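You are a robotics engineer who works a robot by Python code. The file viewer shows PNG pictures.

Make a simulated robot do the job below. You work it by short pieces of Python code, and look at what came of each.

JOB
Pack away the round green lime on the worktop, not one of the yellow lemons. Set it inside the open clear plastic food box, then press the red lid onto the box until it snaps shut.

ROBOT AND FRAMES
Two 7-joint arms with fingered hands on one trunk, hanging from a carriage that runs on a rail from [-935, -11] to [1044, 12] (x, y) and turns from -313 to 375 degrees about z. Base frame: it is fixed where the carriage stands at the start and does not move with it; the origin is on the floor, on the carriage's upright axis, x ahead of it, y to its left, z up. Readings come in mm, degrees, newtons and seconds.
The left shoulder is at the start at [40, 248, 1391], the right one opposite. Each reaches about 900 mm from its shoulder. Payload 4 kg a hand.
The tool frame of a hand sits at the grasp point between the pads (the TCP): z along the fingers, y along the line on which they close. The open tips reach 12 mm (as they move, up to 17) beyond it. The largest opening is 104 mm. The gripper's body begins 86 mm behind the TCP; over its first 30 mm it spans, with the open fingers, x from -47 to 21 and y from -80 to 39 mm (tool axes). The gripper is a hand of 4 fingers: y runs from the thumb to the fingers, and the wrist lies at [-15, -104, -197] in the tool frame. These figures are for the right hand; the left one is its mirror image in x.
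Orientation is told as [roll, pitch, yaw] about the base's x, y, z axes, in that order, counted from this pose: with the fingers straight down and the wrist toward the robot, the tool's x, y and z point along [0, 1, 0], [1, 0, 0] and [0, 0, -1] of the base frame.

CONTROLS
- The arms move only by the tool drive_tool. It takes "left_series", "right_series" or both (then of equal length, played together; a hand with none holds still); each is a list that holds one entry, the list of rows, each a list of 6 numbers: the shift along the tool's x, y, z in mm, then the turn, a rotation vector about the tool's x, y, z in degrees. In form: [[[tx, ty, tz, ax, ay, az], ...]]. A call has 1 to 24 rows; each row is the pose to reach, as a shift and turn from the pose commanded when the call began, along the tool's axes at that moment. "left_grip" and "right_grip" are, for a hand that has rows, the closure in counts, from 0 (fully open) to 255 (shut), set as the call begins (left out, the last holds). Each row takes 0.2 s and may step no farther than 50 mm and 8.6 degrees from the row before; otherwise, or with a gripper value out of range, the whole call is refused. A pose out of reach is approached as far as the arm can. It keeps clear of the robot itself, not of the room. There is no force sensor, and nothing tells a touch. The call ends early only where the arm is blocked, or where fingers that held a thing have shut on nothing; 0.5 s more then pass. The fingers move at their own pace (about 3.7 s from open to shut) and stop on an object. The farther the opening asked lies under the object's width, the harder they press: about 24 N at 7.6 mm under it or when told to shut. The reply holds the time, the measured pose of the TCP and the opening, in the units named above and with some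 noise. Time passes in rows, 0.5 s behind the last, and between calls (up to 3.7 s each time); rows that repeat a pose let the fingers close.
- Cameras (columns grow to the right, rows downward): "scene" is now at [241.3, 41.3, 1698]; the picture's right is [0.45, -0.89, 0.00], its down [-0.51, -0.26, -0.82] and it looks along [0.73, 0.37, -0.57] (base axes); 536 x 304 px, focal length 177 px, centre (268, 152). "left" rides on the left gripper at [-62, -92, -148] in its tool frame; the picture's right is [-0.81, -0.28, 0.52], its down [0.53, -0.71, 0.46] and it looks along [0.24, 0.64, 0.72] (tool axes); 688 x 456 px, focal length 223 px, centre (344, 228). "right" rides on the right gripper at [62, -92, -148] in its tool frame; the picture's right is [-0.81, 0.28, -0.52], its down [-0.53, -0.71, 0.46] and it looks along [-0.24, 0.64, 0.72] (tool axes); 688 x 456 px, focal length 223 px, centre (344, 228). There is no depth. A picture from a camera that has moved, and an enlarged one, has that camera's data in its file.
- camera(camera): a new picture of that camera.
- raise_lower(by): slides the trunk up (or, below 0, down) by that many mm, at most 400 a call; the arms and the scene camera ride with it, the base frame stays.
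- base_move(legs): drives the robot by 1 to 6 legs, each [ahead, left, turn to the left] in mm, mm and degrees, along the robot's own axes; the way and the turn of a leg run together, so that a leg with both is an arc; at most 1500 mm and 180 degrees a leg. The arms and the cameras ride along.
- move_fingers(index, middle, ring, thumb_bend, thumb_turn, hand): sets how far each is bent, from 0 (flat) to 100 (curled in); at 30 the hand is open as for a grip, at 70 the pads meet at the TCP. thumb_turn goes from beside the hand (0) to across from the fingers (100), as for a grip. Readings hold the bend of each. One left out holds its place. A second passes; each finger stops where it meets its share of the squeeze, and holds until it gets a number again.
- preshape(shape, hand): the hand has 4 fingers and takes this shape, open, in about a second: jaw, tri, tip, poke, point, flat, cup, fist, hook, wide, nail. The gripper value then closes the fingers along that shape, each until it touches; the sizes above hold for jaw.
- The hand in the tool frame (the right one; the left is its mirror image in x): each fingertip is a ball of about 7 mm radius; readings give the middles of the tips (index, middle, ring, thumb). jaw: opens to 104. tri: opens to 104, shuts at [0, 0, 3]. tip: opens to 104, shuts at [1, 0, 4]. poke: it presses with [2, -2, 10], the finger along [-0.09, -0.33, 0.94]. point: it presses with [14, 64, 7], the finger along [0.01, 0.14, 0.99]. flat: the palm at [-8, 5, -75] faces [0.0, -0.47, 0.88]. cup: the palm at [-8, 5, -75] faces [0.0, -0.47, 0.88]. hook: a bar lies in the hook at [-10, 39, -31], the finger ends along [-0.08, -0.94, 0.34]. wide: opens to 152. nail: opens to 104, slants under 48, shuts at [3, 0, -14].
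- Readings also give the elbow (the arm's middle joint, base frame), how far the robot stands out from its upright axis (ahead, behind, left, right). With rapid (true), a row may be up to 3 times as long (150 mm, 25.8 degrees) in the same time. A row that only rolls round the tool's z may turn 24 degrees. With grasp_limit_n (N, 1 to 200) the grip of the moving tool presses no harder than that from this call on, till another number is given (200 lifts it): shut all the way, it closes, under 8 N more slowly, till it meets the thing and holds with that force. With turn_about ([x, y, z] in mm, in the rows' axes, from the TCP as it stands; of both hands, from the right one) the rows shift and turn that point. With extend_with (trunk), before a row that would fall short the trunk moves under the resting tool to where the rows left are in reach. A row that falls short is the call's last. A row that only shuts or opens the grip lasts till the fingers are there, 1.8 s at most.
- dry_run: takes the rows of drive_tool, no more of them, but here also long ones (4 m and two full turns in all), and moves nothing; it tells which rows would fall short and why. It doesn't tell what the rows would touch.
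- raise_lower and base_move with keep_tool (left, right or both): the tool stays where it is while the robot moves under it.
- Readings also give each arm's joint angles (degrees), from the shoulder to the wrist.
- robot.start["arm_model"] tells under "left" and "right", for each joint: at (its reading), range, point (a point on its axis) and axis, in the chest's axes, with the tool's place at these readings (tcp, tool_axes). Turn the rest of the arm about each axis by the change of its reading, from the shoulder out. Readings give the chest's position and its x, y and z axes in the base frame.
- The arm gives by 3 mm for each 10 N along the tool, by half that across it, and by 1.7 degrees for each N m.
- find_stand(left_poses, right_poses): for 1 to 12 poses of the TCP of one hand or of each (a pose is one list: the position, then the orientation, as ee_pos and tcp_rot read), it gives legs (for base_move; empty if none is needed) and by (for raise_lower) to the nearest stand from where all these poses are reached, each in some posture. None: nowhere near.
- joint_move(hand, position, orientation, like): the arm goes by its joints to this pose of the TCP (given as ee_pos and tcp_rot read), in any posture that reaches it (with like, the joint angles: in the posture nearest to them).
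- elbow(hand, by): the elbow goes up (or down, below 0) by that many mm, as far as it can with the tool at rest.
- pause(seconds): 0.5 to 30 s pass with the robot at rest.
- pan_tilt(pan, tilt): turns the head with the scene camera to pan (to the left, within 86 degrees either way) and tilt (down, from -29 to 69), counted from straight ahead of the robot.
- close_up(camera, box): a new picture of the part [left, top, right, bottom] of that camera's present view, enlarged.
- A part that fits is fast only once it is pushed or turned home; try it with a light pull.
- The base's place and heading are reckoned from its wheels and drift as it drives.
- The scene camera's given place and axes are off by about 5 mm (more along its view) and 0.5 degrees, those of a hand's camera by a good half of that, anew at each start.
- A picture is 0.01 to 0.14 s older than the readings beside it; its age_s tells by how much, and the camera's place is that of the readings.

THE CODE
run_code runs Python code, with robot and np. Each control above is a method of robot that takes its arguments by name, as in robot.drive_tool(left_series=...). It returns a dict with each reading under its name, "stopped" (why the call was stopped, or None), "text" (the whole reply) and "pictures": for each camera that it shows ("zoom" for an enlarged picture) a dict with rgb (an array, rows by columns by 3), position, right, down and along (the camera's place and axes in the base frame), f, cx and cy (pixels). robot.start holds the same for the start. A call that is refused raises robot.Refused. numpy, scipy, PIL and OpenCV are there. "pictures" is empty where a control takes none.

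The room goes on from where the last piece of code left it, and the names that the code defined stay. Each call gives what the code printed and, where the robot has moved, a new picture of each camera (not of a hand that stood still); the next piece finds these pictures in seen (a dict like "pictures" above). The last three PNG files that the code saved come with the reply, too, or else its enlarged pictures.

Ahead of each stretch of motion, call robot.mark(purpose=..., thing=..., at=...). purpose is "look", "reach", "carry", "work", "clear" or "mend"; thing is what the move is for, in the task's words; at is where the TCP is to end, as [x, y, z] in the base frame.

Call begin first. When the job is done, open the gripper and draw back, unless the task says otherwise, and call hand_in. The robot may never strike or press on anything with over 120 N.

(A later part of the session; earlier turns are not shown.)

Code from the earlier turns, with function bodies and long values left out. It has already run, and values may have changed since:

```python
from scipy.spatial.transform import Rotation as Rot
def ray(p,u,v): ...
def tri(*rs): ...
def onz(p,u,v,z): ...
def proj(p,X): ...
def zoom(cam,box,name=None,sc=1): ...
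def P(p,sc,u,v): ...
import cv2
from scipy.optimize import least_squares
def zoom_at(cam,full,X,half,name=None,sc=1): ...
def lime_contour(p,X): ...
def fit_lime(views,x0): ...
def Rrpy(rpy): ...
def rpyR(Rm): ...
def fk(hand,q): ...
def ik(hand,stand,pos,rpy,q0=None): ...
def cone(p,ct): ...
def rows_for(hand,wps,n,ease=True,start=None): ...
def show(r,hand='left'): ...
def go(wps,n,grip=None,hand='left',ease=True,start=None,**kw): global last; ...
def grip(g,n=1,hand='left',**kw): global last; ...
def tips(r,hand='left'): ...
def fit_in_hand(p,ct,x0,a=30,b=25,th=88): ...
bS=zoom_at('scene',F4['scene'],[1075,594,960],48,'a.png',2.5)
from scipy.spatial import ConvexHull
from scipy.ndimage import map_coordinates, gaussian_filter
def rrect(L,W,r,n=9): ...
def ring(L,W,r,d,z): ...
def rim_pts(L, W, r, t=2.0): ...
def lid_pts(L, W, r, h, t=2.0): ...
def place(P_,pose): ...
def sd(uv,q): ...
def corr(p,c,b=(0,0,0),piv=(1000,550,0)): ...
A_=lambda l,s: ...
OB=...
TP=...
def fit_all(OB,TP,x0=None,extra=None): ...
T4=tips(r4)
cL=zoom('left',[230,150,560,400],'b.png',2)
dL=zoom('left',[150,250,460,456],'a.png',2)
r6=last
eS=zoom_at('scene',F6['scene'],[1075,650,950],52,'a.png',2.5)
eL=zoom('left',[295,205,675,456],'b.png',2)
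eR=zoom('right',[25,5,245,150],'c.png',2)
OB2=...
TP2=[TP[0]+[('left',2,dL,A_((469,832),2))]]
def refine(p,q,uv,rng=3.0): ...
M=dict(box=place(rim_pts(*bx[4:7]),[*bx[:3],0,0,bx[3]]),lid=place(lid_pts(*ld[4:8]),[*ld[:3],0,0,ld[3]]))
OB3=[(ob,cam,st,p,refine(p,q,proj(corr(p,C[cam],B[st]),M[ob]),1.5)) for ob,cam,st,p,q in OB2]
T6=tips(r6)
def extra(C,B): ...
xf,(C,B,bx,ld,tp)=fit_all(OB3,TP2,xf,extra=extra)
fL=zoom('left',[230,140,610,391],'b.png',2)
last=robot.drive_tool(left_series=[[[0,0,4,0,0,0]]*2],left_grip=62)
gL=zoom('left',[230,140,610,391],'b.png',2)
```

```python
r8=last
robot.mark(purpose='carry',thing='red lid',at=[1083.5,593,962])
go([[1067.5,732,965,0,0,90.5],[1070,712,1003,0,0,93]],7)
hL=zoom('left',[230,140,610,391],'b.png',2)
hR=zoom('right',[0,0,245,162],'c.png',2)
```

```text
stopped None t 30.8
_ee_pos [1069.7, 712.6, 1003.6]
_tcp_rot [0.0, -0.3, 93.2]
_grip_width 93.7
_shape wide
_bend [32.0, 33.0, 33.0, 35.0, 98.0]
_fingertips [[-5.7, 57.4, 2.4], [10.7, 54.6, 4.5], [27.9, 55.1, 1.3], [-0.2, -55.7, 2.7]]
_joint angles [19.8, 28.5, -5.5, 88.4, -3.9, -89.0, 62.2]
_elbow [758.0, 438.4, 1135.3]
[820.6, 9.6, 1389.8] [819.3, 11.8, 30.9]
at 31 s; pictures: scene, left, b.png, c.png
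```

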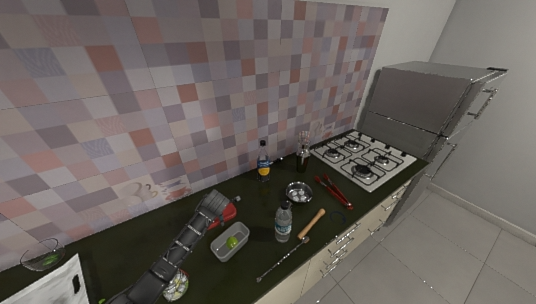

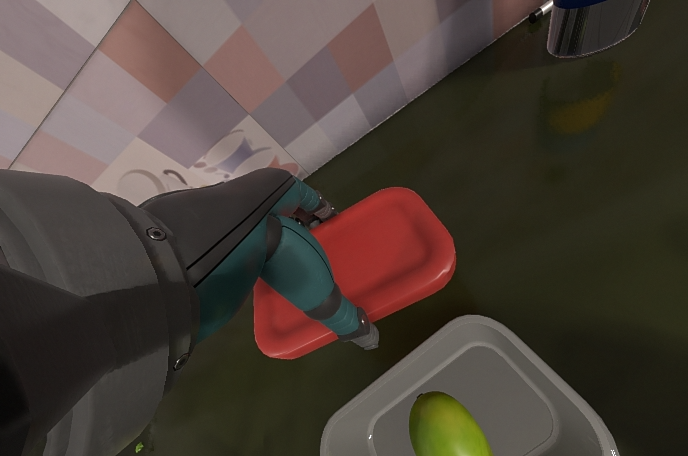

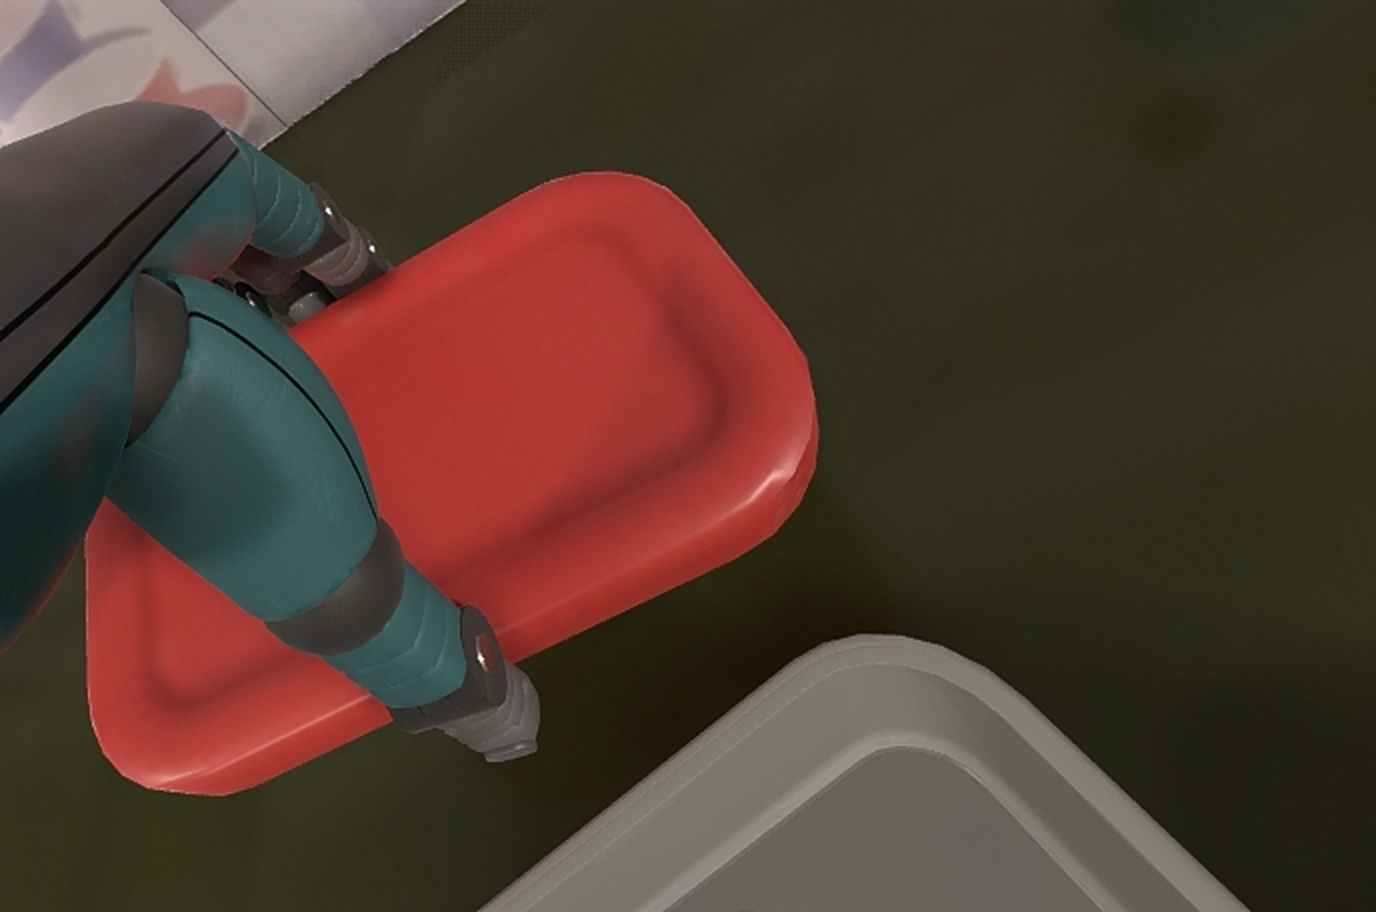

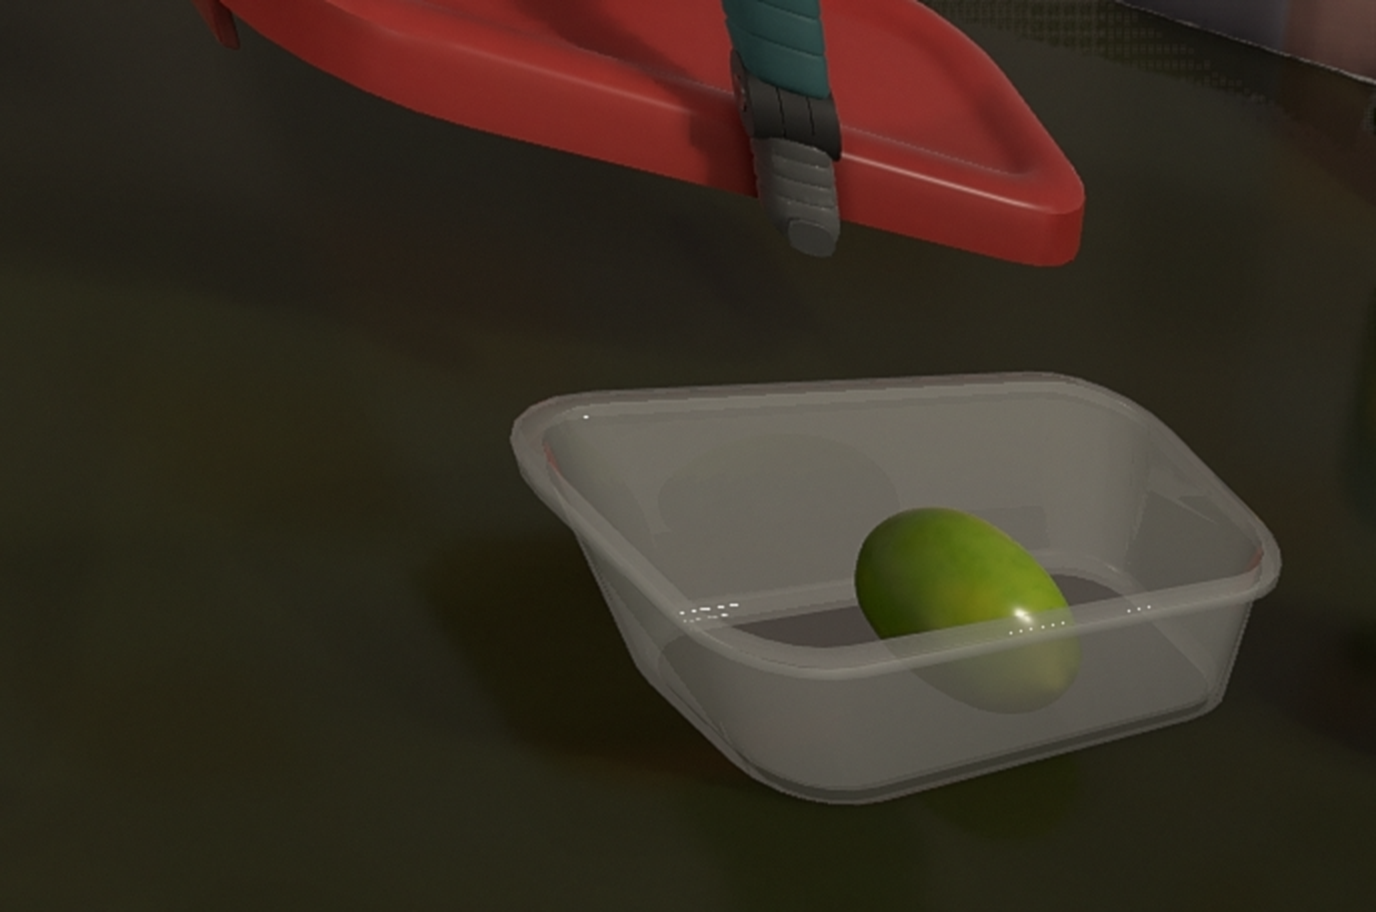

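```python
r9=last;F9=dict(seen)
hL2=zoom('left',[305,240,630,456])
hS=zoom_at('scene',F9['scene'],[1075,660,975],60,'a.png',2.5)
def hull_pts(m,step=12,tol=0.8):
    cs_,_=cv2.findContours(m.astype(np.uint8),cv2.RETR_EXTERNAL,cv2.CHAIN_APPROX_NONE)
    cs_=[c for c in cs_ if cv2.contourArea(c)>300]
    q=np.vstack([c[:,0,:] for c in cs_]).astype(float)+0.5
    h,w=m.shape
    k=(sd(q,q)>-tol)&(q[:,0]>4)&(q[:,0]<w-4)&(q[:,1]>4)&(q[:,1]<h-4)
    return q[k][::step],q
def red_pts(p,step=12,tol=1.0):
    im=p['rgb'].astype(float)
    m=(im[...,0]>1.6*im[...,1])&(im[...,0]>62)&(im[...,0]>1.7*im[...,2])
    m=cv2.morphologyEx(m.astype(np.uint8),cv2.MORPH_OPEN,np.ones((3,3),np.uint8))
    q,al=hull_pts(m,step,tol);return refine(p,q,al,1.5)
def grey_pts(p,seed,step=14):
    im=cv2.GaussianBlur(p['rgb'],(0,0),0.7).astype(float)
    m=(im[...,2]>60).astype(np.uint8);n,lab=cv2.connectedComponents(m)
    q,al=hull_pts(lab==lab[int(seed[1]),int(seed[0])],step,1.0);return refine(p,q,al,1.5)
OB4=[]
for o in OB3:
    if o[0]=='box' and o[3] is eS: o=o[:4]+(np.delete(o[4],[10,11],0),)
    OB4.append(o)
OB4+=[('lid','left',2,fL,red_pts(fL,30)),('box','left',2,fL,grey_pts(fL,(480,420),30)),('box','left',2,gL,grey_pts(gL,(480,420),30)),('box','left',2,hL2,grey_pts(hL2,(380,250),30))]
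xf,(C,B,bx,ld,tp)=fit_all(OB4,TP2,xf,extra=extra)
print(C,B,'\nbox',bx,'\nlid',ld,tp)
def fit_pose(Mp,views,x0,fix_level=False):
    def res(x,parts=False):
        W=place(Mp,x);out=[]
        for cam,p,q in views:
            pc_=corr(p,C[cam]);out.append(sd(proj(pc_,W),q)*((W.mean(0)-pc_['position'])@pc_['along'])/p['f']/0.4)
        if fix_level: out.append(np.array(x[3:5])*100)
        return out if parts else np.concatenate(out)
    r=least_squares(res,np.array(x0,float),loss='soft_l1');r=least_squares(res,r.x,loss='cauchy')
    return r.x,[round(float(np.median(abs(o))*0.4),2) for o in res(r.x,True)]
ML=lid_pts(*ld[4:8]);MB=rim_pts(*bx[4:7])
def in_hand(x,r):
    Rt=Rrpy(r['left_tcp_rot']);return Rt.T@(x[:3]-r['left_ee_pos']),Rt.T@Rot.from_euler('xyz',x[3:],degrees=True).as_matrix()
V=[('left',hL,red_pts(hL)),('right',hR,red_pts(hR)),('scene',hS,red_pts(hS,6))]
for v in (V[:1],V[:2],V):
    x,e=fit_pose(ML,v,[1068,713,1012,0,0,0]);print(x,e)
print('check on table',fit_pose(ML,[('left',gL,red_pts(gL))],[1066,736,932,0,0,0]))
print('box from this left view',fit_pose(MB,[('left',hL2,OB4[-1][4])],[*bx[:3],0,0,bx[3]],True))
```

```text
[0.65, 1.16, 0.53, 0.65, 1.03, 0.73, 0.48, 0.54, 0.92, 0.27, 1.04, 0.57, 0.67, 0.8, 1.06, 0.75, 3.56, 0.85, 0.22, 1.04, 0.17, 1.72, 1.12, 0.65, 0.33, 0.18, 0.44, 0.28, 0.88, 1.92, 0.69, 1.23, 0.35, 0.91, 1.19, 0.81, 0.35, 0.15]
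{'scene': array([-3.26, -1.34, -8.98, -0.54, -0.02,  0.34]), 'left': array([ 1.78,  4.03, -2.77,  0.18,  0.36,  0.12]), 'right': array([-2.38, -1.1 ,  3.39, -0.22, -0.08, -0.06])} [array([2.31, 4.11, 0.08]), array([0.33, 0.47, 0.14]), array([0., 0., 0.])] 
box [1080.11  593.86  967.73   14.7   163.63   90.83   26.67] 
lid [1065.64  731.74  933.1     0.58  170.24   98.13   30.58   15.72] [[981.57 705.91 908.17]]
[1068.44  712.05 1010.61   -0.68    5.58    3.09] [0.07]
[1068.59  712.15 1010.58   -0.75    5.92    3.17] [0.13, 0.1]
[1068.54  712.22 1010.58   -0.81    5.88    3.14] [0.13, 0.11, 0.66]
check on table (array([1067.46,  736.38,  934.13,    0.01,   -0.34,    0.07]), [0.08])
box from this left view (array([1080.46,  593.11,  967.03,   -0.  ,   -0.  ,   14.92]), [0.05, 0.0])
at 31 s; pictures: a.png
```

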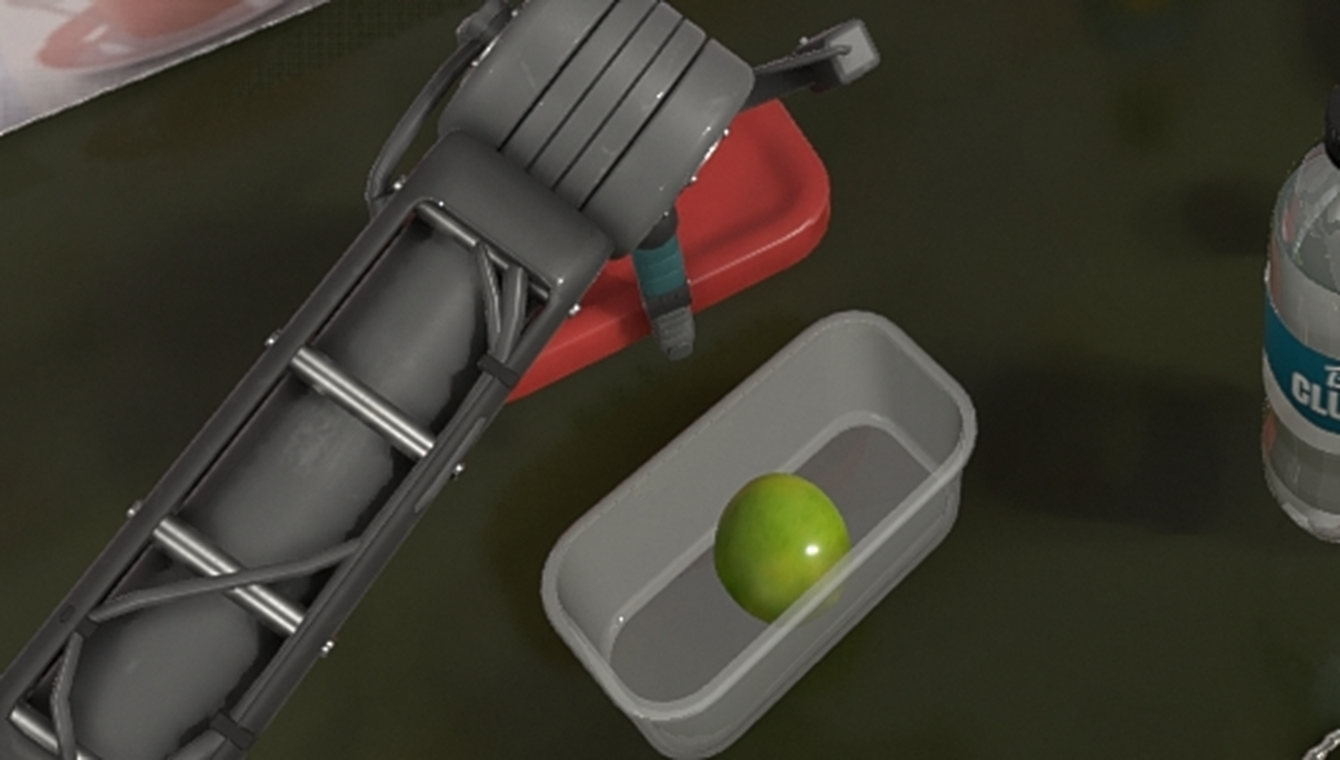

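```python
def tcp_for(x,r,target):
    t,Rl=in_hand(x,r);Rw=Rot.from_euler('xyz',target[3:],degrees=True).as_matrix()
    Rt=Rw@Rl.T;return np.r_[np.array(target[:3])-Rt@t,rpyR(Rt)]
xl,e=fit_pose(ML,V[:2],[1068,713,1012,0,0,0])
tg=tcp_for(xl,r9,[1080.3,593.6,1004,0,0,14.8]);print(tg)
mid=(np.r_[r9['left_ee_pos'],r9['left_tcp_rot']]+tg)/2;mid[2]=1008
robot.mark(purpose='carry',thing='red lid',at=[float(tg[0]),float(tg[1]),968])
go([mid,tg],9)
r10=last
iS=zoom_at('scene',F9['scene'],[1080,594,975],42,'a.png',2.5)
iL=zoom('left',[225,160,565,385],'b.png',2)
iR=zoom('right',[25,5,245,150],'c.png',2)
V=[('left',iL,red_pts(iL)),('right',iR,red_pts(iR)),('scene',iS,red_pts(iS,6))]
for v in (V[:1],V[1:2],V[2:],V[:2],V):
    x,e=fit_pose(ML,v,[1080,594,1004,0,0,15]);print(x,e)
```

```text
[1081.96  594.54  997.18   -5.92   -1.05  104.86]
stopped None t 33.1
_ee_pos [1081.1, 592.9, 997.3]
_tcp_rot [-6.2, -0.9, 105.0]
_grip_width 97.0
_shape wide
_bend [32.0, 33.0, 33.0, 34.0, 98.0]
_fingertips [[-5.1, 57.6, 3.0], [10.7, 56.4, 4.2], [27.4, 56.2, 1.4], [1.0, -53.9, 3.8]]
_joint angles [10.8, 19.6, -10.3, 104.0, -16.3, -100.7, 80.5]
_elbow [752.2, 377.6, 1093.0]
[820.6, 9.5, 1389.8] [819.3, 11.8, 30.8]
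[1078.18  593.82 1003.58    0.27   -1.97   14.91] [0.08]
[1066.98  571.25 1023.45    1.85    2.75   19.15] [0.17]
[1076.71  596.23 1001.38   -3.31   -2.96   12.83] [0.08]
[1078.21  594.04 1003.27    0.32   -1.59   15.04] [0.13, 0.25]
[1078.06  594.08 1003.24    0.45   -1.6    14.92] [0.19, 0.23, 0.74]
at 33 s; pictures: scene, left, a.png, b.png, c.png
```

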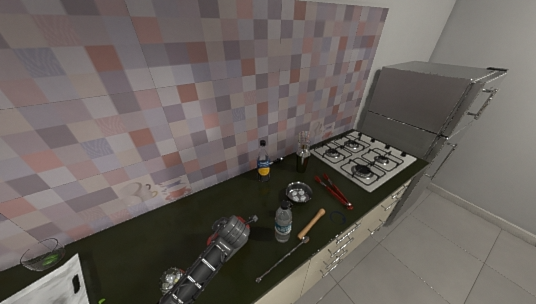

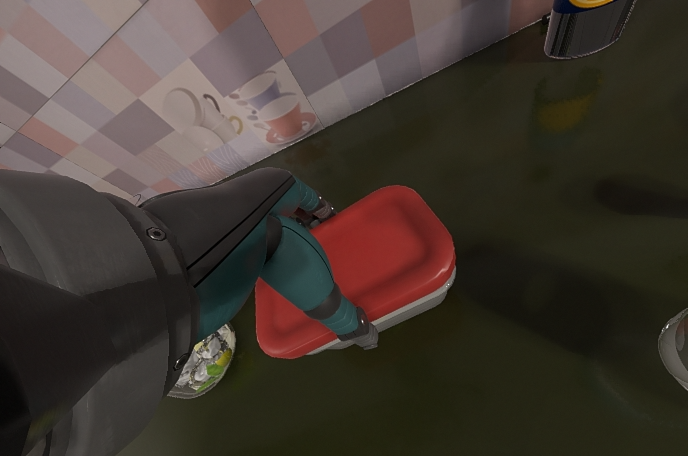

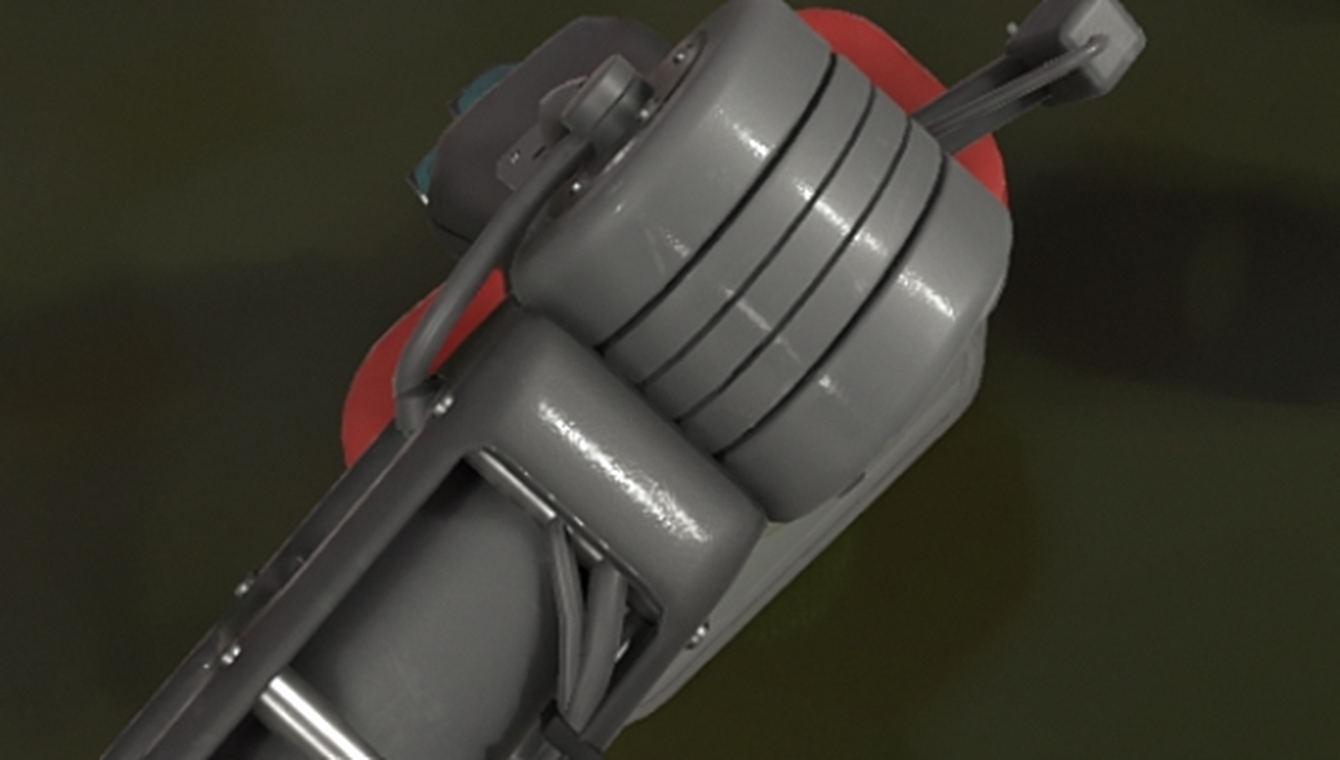

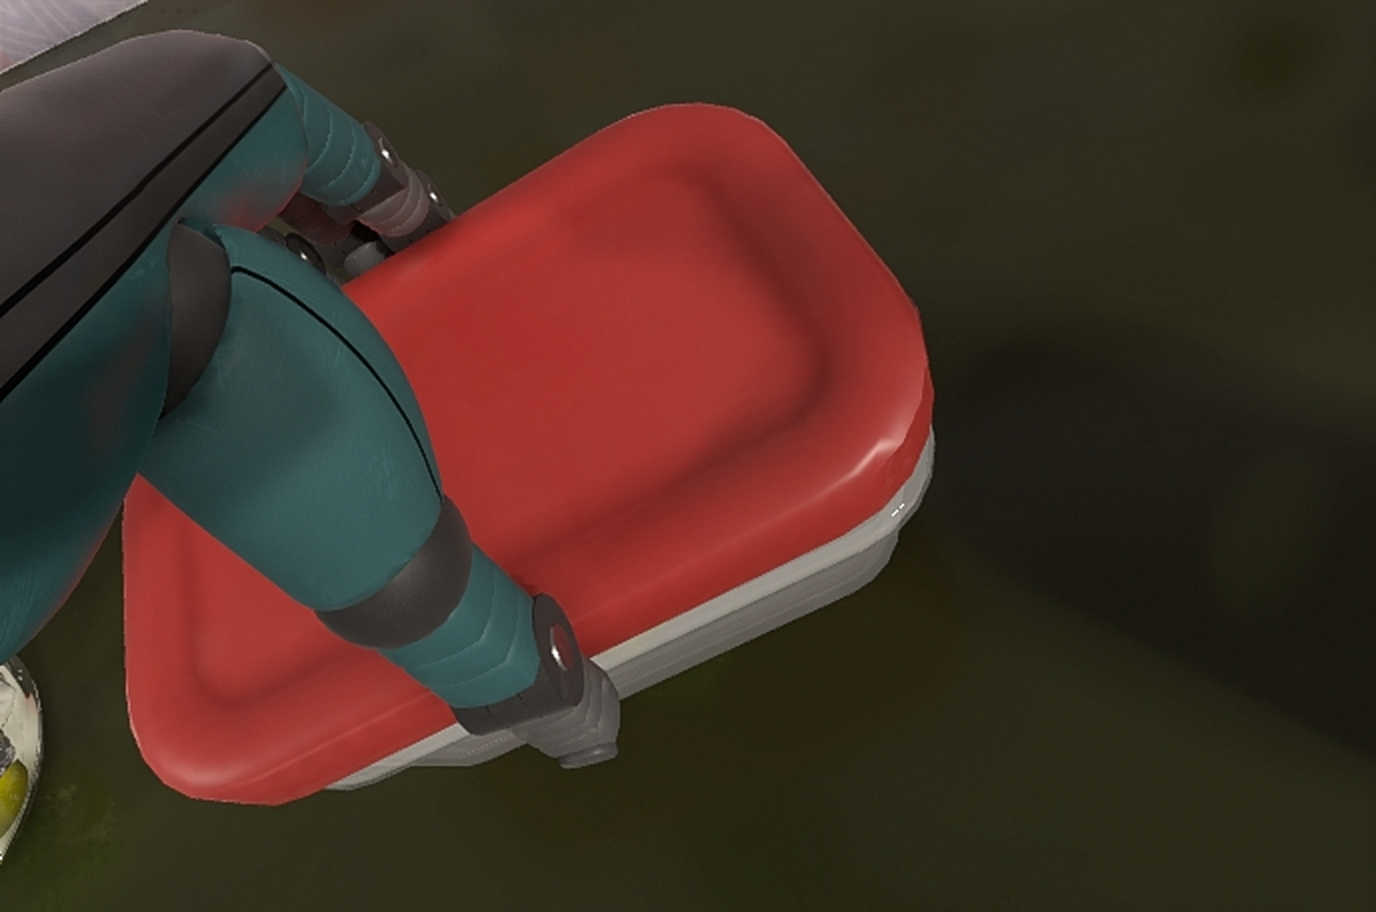

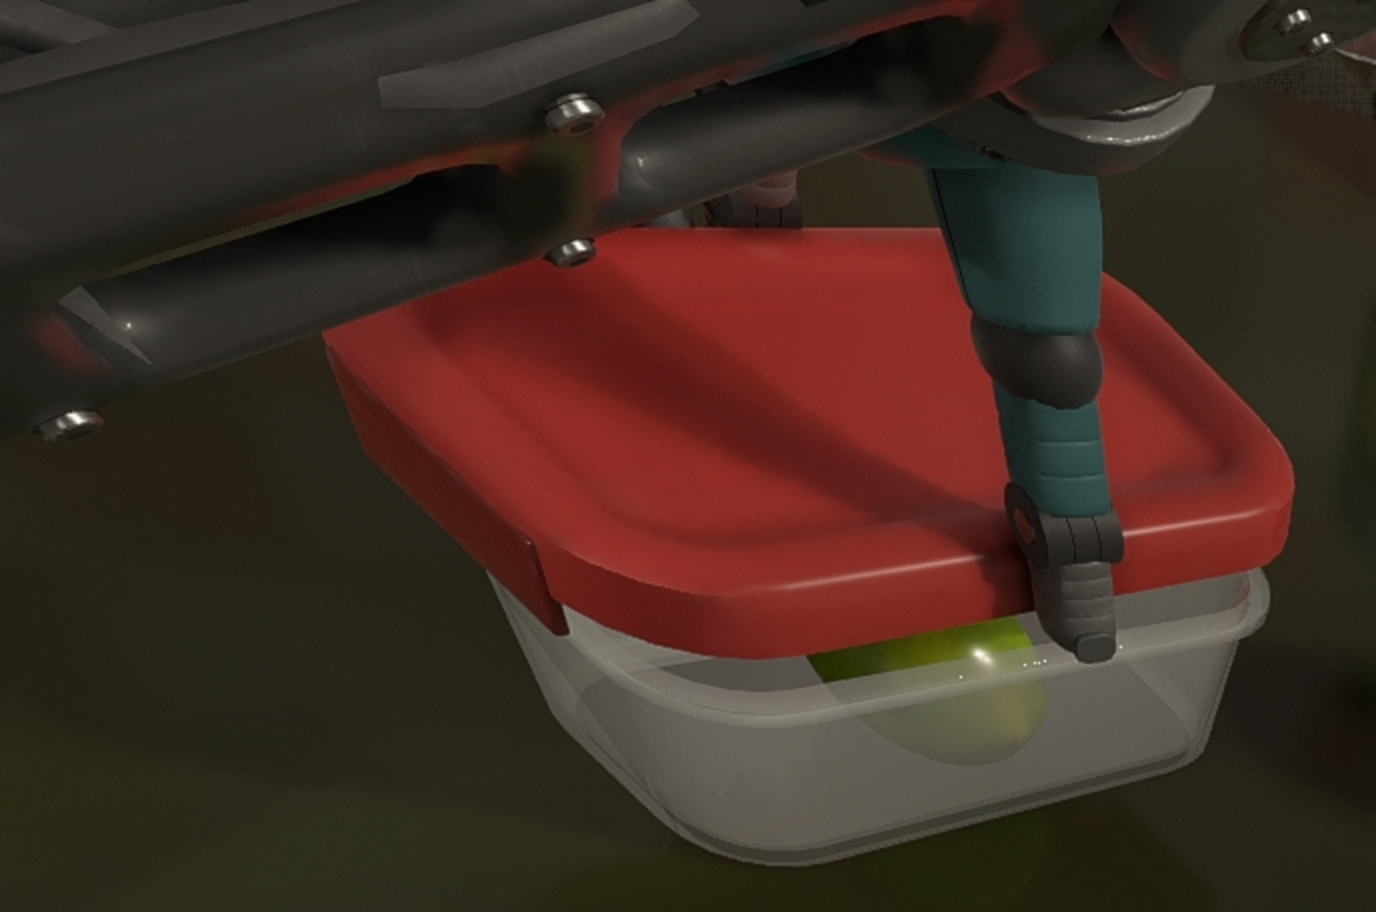

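```python
qbL=A_([(935,452),(930,483),(915,512),(895,531),(800,577),(700,626),(625,662),(455,747),(400,773),(365,786),(340,790)],2)
qbL=refine(iL,qbL,proj(corr(iL,C['left']),place(MB,[*bx[:3],0,0,bx[3]])),1.5)
qbR=[o for o in OB4 if o[0]=='box' and o[1]=='right'][0]
qlR=A_([(620,228),(860,229),(930,229),(1105,274),(1160,315),(1230,388),(1280,442),(1294,490),(1286,540),(1260,567),(1150,589),(1020,613),(900,637),(790,657),(700,657),(620,636),(575,610)],2)
qlR=refine(iR,qlR,proj(corr(iR,C['right']),place(ML,x)),1.5)
def fit_xy(Mp,views,x0,free):
    x0=np.array(x0,float)
    def res(v):
        x=x0.copy();x[free]=v;W=place(Mp,x);out=[]
        for cam,p,q in views:
            pc_=corr(p,C[cam]);out.append(sd(proj(pc_,W),q)*((W.mean(0)-pc_['position'])@pc_['along'])/p['f']/0.4)
        return np.concatenate(out)
    r=least_squares(res,x0[free],loss='soft_l1');x0[free]=r.x;return x0,round(float(np.median(abs(r.fun))*.4),2)
b0=[*bx[:3],0,0,bx[3]]
print('box L',fit_xy(MB,[('left',iL,qbL)],b0,[0,1,5]))
print('box R',fit_xy(MB,[('right',qbR[3],qbR[4])],b0,[0,1,5]))
print('box LR',fit_xy(MB,[('left',iL,qbL),('right',qbR[3],qbR[4])],b0,[0,1,2,5]))
xl,e=fit_pose(ML,[('left',iL,V[0][2][::3]),('right',iR,qlR)],x);print('lid LR',xl,e)
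print('lid L',fit_xy(ML,[V[0]],xl,[0,1,5]))
print('lid R',fit_xy(ML,[('right',iR,qlR)],xl,[0,1,5]))
print('lid S',fit_xy(ML,[V[2]],xl,[0,1,5]))
qs=A_([(542,590),(556,548),(650,460),(750,372),(810,322),(855,310),(895,325),(960,388),(976,430),(965,465),(555,630),(600,690)],2.5)
qs=refine(hS,qs,proj(corr(hS,C['scene']),place(MB,b0)),1.5)
print('box S',fit_xy(MB,[('scene',hS,qs)],b0,[0,1,5]))
```

```text
box L (array([1081.82,  594.9 ,  967.73,    0.  ,    0.  ,   15.28]), 0.14)
box R (array([1080.09,  593.84,  967.73,    0.  ,    0.  ,   14.75]), 0.26)
box LR (array([1080.32,  594.36,  967.46,    0.  ,    0.  ,   14.8 ]), 0.39)
lid LR [1078.19  594.06 1003.28    0.31   -1.6    15.06] [0.14, 0.19]
lid L (array([1078.35,  593.99, 1003.28,    0.31,   -1.6 ,   15.12]), 0.11)
lid R (array([1077.87,  594.09, 1003.28,    0.31,   -1.6 ,   15.01]), 0.05)
lid S (array([1077.23,  593.33, 1003.28,    0.31,   -1.6 ,   14.  ]), 0.12)
box S (array([1080.41,  594.18,  967.73,    0.  ,    0.  ,   14.52]), 0.16)
at 33 s; pictures: none, as the robot has not moved
```

```python
tg=tcp_for(xl,r10,[1081.0,594.4,987,0,0,15.0]);print(tg)
robot.mark(purpose='carry',thing='red lid',at=[float(tg[0]),float(tg[1]),968])
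t1=tg.copy();t1[2]+=8
go([t1,tg],5)
def look_lid(x0):
    global jL,jR,jS
    jS=zoom_at('scene',F9['scene'],[1080,594,975],42)
    jL=zoom('left',[225,160,565,385],'b.png',2)
    jR=zoom('right',[70,40,245,156],'c.png',2)
    x,e=fit_pose(ML,[('left',jL,red_pts(jL))],x0);print('L',x,e)
    im=jR['rgb'].astype(float)
    m=((im[...,0]>1.6*im[...,1])&(im[...,0]>62)&(im[...,0]>1.7*im[...,2])).astype(np.uint8)
    cs_,_=cv2.findContours(m,cv2.RETR_EXTERNAL,cv2.CHAIN_APPROX_NONE);q=max(cs_,key=cv2.contourArea)[:,0,:]+0.5
    uv=proj(corr(jR,C['right']),place(ML,x));q=q[abs(sd(uv,q))<5][::20];q=refine(jR,q,uv,1.5)
    x,e=fit_pose(ML,[('left',jL,red_pts(jL)),('right',jR,q)],x);print('LR',x,e)
    print('lid L',fit_xy(ML,[('left',jL,red_pts(jL))],x,[0,1,5]))
    print('lid R',fit_xy(ML,[('right',jR,q)],x,[0,1,5]))
    try: print('lid S',fit_xy(ML,[('scene',jS,red_pts(jS,6))],x,[0,1,5]))
    except Exception as ex: print(ex)
    return x
r11=last
xl=look_lid([1081,594.4,987,0,0,15])
```

```text
[1083.75  593.16  980.96   -4.6    -0.58  104.91]
stopped None t 34.4
_ee_pos [1085.2, 593.2, 981.9]
_tcp_rot [-4.7, -0.6, 104.9]
_grip_width 97.4
_shape wide
_bend [32.0, 33.0, 33.0, 34.0, 98.0]
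_fingertips [[-6.1, 57.8, 3.3], [10.7, 56.4, 4.2], [27.8, 55.1, 0.7], [0.4, -54.1, 3.2]]
_joint angles [11.6, 18.8, -11.1, 100.7, -16.6, -99.7, 80.7]
_elbow [753.6, 373.5, 1093.3]
[820.6, 9.5, 1389.8] [819.3, 11.8, 30.9]
L [1082.27  593.91  986.57   -0.14    0.12   15.07] [0.07]
LR [1082.19  593.8   987.37   -0.93   -0.1    14.81] [0.14, 0.5]
lid L (array([1082.25,  593.73,  987.37,   -0.93,   -0.1 ,   14.89]), 0.09)
lid R (array([1082.02,  594.49,  987.37,   -0.93,   -0.1 ,   15.56]), 0.16)
lid S (array([1081.78,  592.11,  987.37,   -0.93,   -0.1 ,   11.71]), 0.42)
at 34 s; pictures: scene, left, b.png, c.png
```

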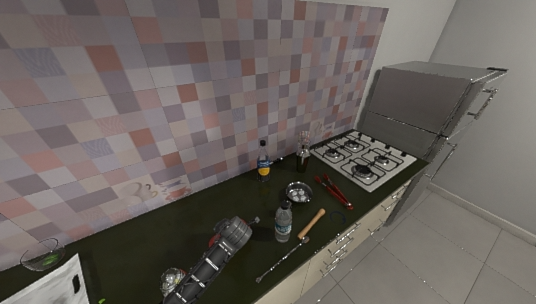

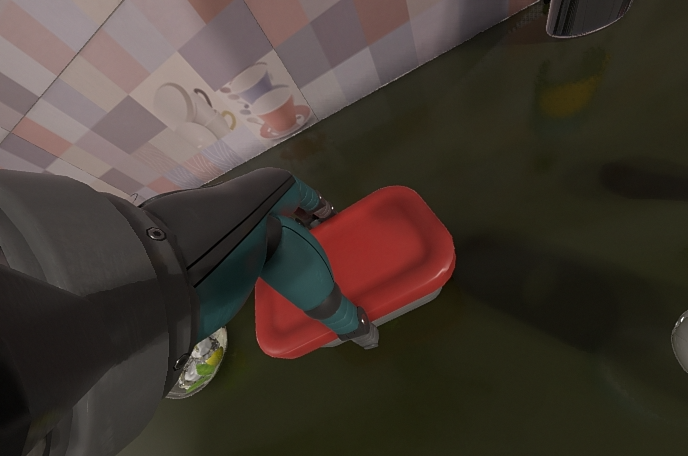

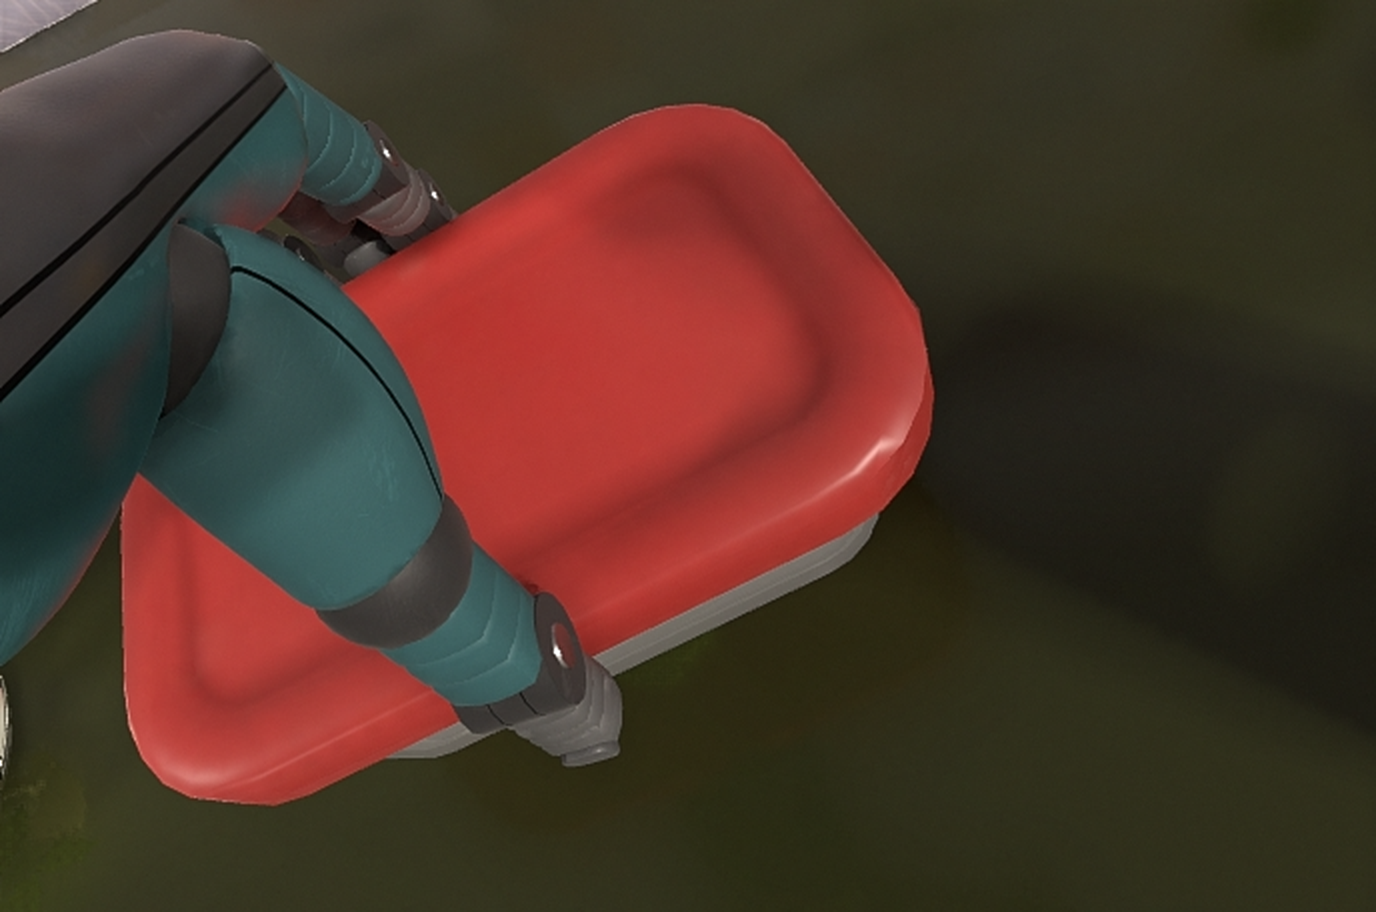

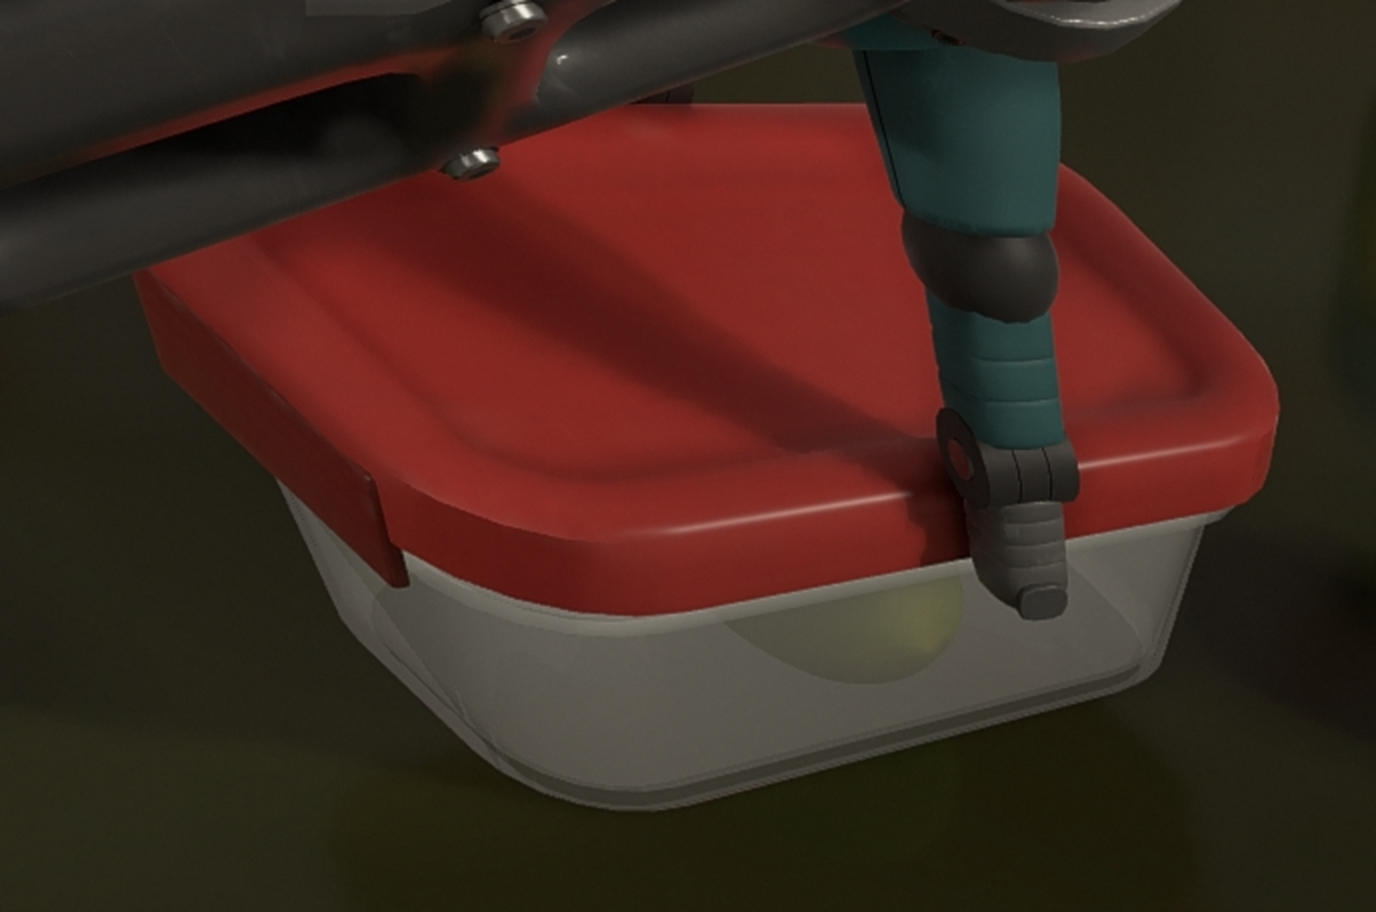

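```python
def shift(d,n,grip=None,**kw):
    s=np.r_[last['left_ee_pos'],last['left_tcp_rot']]
    return go([s+np.r_[x,0,0,0] for x in d],n,grip,**kw)
shift([[-1.0,0.2,-3],[-1.0,0.2,-15]],6)
r12=last
xl=look_lid([1081,594.4,974,0,0,15])
```

```text
stopped None t 36.1
_ee_pos [1083.6, 594.9, 967.9]
_tcp_rot [-4.6, -0.6, 104.7]
_grip_width 97.6
_shape wide
_bend [31.0, 33.0, 33.0, 34.0, 98.0]
_fingertips [[-5.8, 58.6, 3.2], [10.7, 56.4, 4.2], [26.8, 55.9, 0.8], [1.6, -53.9, 2.6]]
_joint angles [10.9, 18.7, -11.1, 99.5, -16.9, -97.8, 81.3]
_elbow [754.9, 370.9, 1093.1]
[820.7, 9.8, 1389.9] [819.3, 11.8, 30.9]
L [1081.57  595.56  976.83   -0.6    -0.55   14.67] [0.08]
LR [1081.58  595.57  976.36   -0.05   -0.47   14.81] [0.14, 0.23]
lid L (array([1081.58,  595.63,  976.36,   -0.05,   -0.47,   14.75]), 0.13)
lid R (array([1081.96,  594.87,  976.36,   -0.05,   -0.47,   14.01]), 0.22)
lid S (array([1079.95,  594.27,  976.36,   -0.05,   -0.47,   13.41]), 0.12)
at 36 s; pictures: scene, left, b.png, c.png
```

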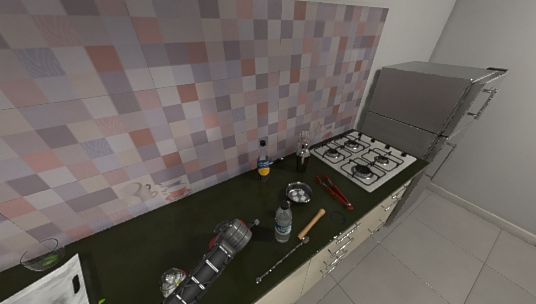

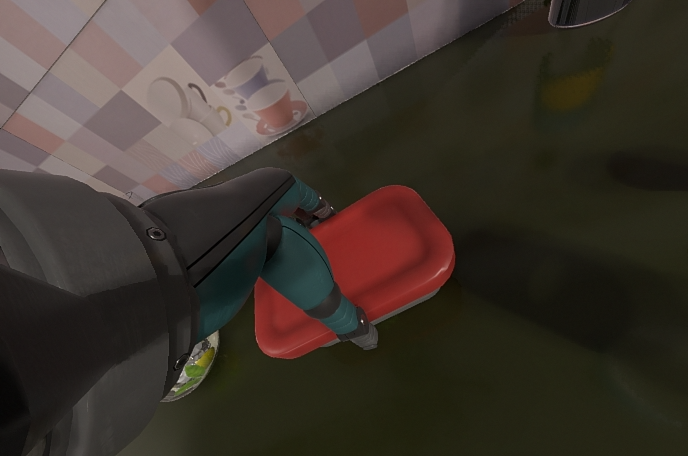

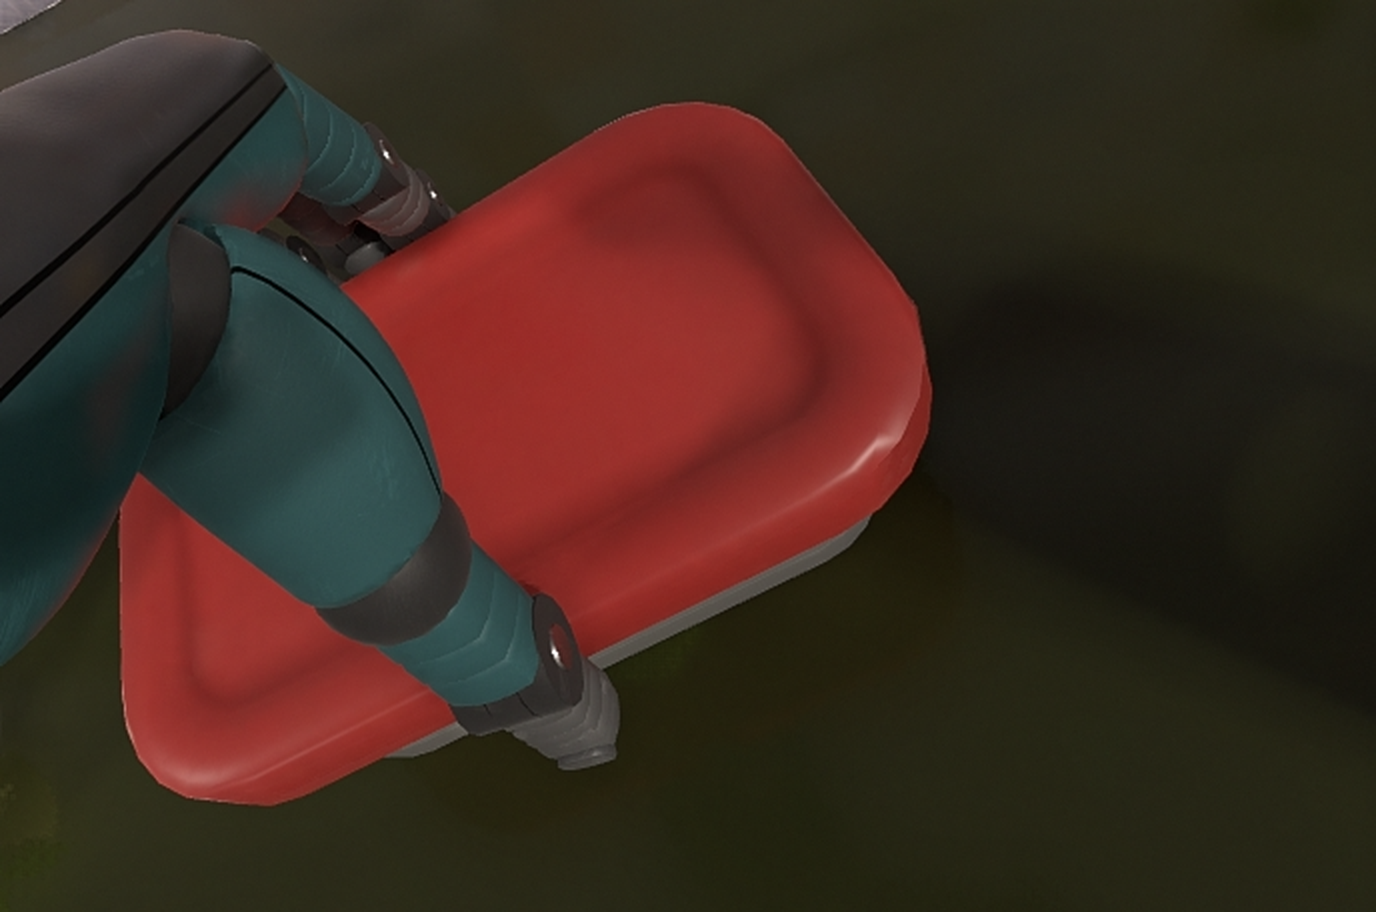

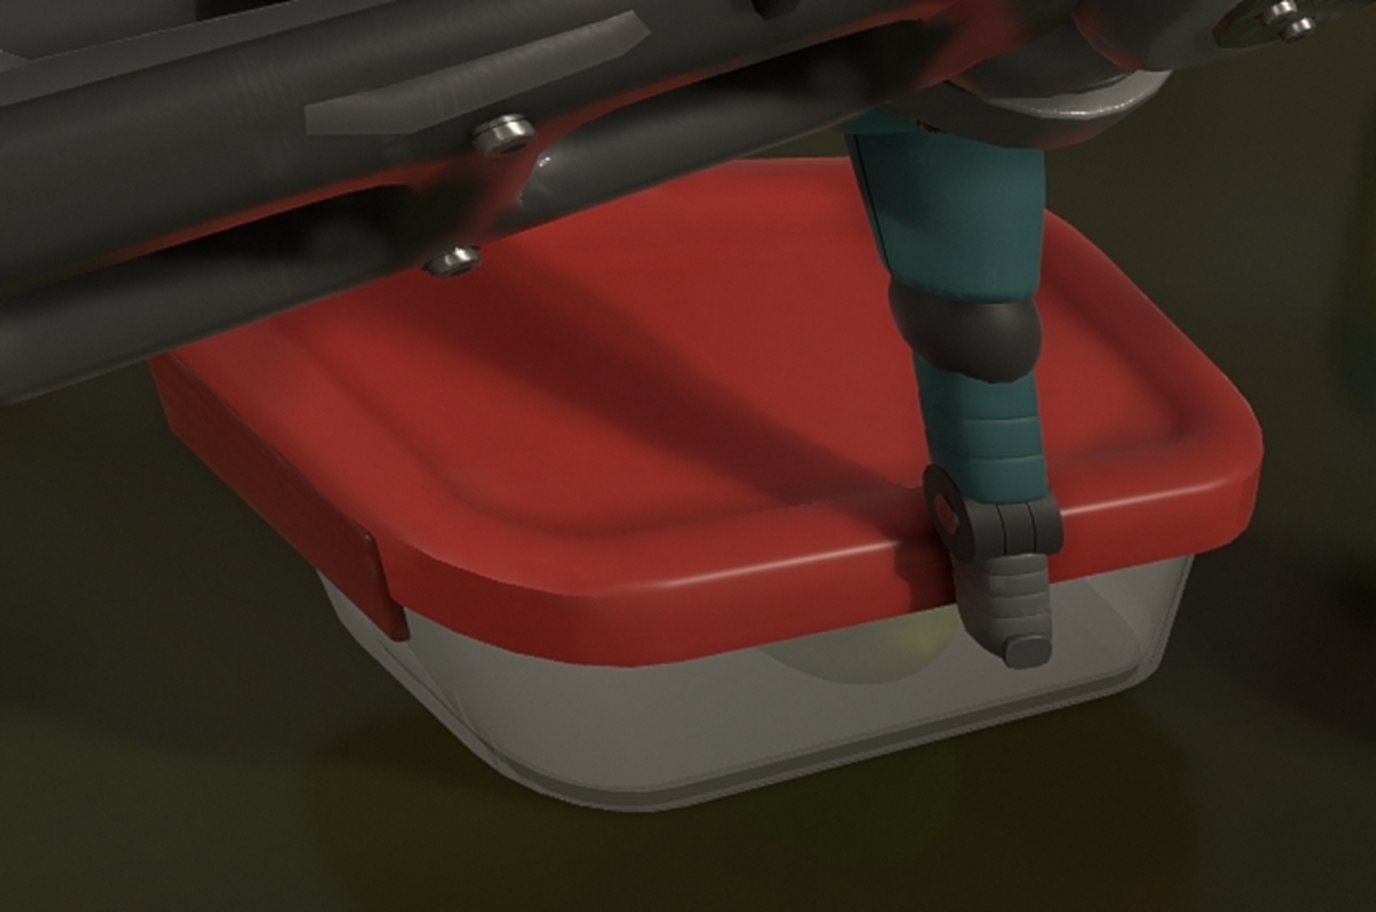

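```python
robot.mark(purpose='clear',thing='red lid',at=[1083,594,1004])
grip(48,1)
go([[1082.5,594.5,990,-3,-0.3,104.7],[1083,594,1004,0,0,104.7]],5)
xl=look_lid([1081,594.4,976,0,0,15]);rest=(jL,jR,jS,xl.copy())
```

```text
stopped None t 37.8
_ee_pos [1084.0, 594.7, 964.8]
_tcp_rot [-4.3, -0.5, 104.7]
_grip_width 124.8
_shape wide
_bend [25.0, 25.0, 24.0, 0.0, 100.0]
_fingertips [[-6.4, 69.7, -2.6], [10.6, 69.2, -1.7], [28.4, 68.7, -5.2], [0.7, -68.6, -4.2]]
_joint angles [11.0, 18.6, -11.2, 98.9, -16.8, -97.6, 81.3]
_elbow [754.9, 373.4, 1089.9]
[820.6, 9.6, 1389.7] [819.3, 11.8, 30.9]
stopped None t 39.3
_ee_pos [1081.9, 593.9, 1004.3]
_tcp_rot [-0.2, -0.1, 104.6]
_grip_width 124.2
_shape wide
_bend [25.0, 25.0, 24.0, 0.0, 100.0]
_fingertips [[-6.4, 69.7, -2.6], [10.6, 69.2, -1.7], [28.4, 68.7, -5.2], [0.7, -68.6, -4.2]]
_joint angles [15.3, 18.8, -11.2, 100.6, -16.4, -106.1, 75.9]
_elbow [771.1, 383.9, 1100.2]
[820.6, 9.5, 1389.7] [819.3, 11.8, 30.9]
L [1080.95  595.32  975.01    0.07   -0.52   14.47] [0.1]
LR [1080.93  595.5   975.55   -0.14   -0.19   14.34] [0.19, 0.16]
lid L (array([1081.12,  595.33,  975.55,   -0.14,   -0.19,   14.45]), 0.19)
lid R (array([1080.72,  595.6 ,  975.55,   -0.14,   -0.19,   14.53]), 0.11)
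lid S (array([1079.9 ,  595.29,  975.55,   -0.14,   -0.19,   14.03]), 0.36)
at 39 s; pictures: scene, left, b.png, c.png
```

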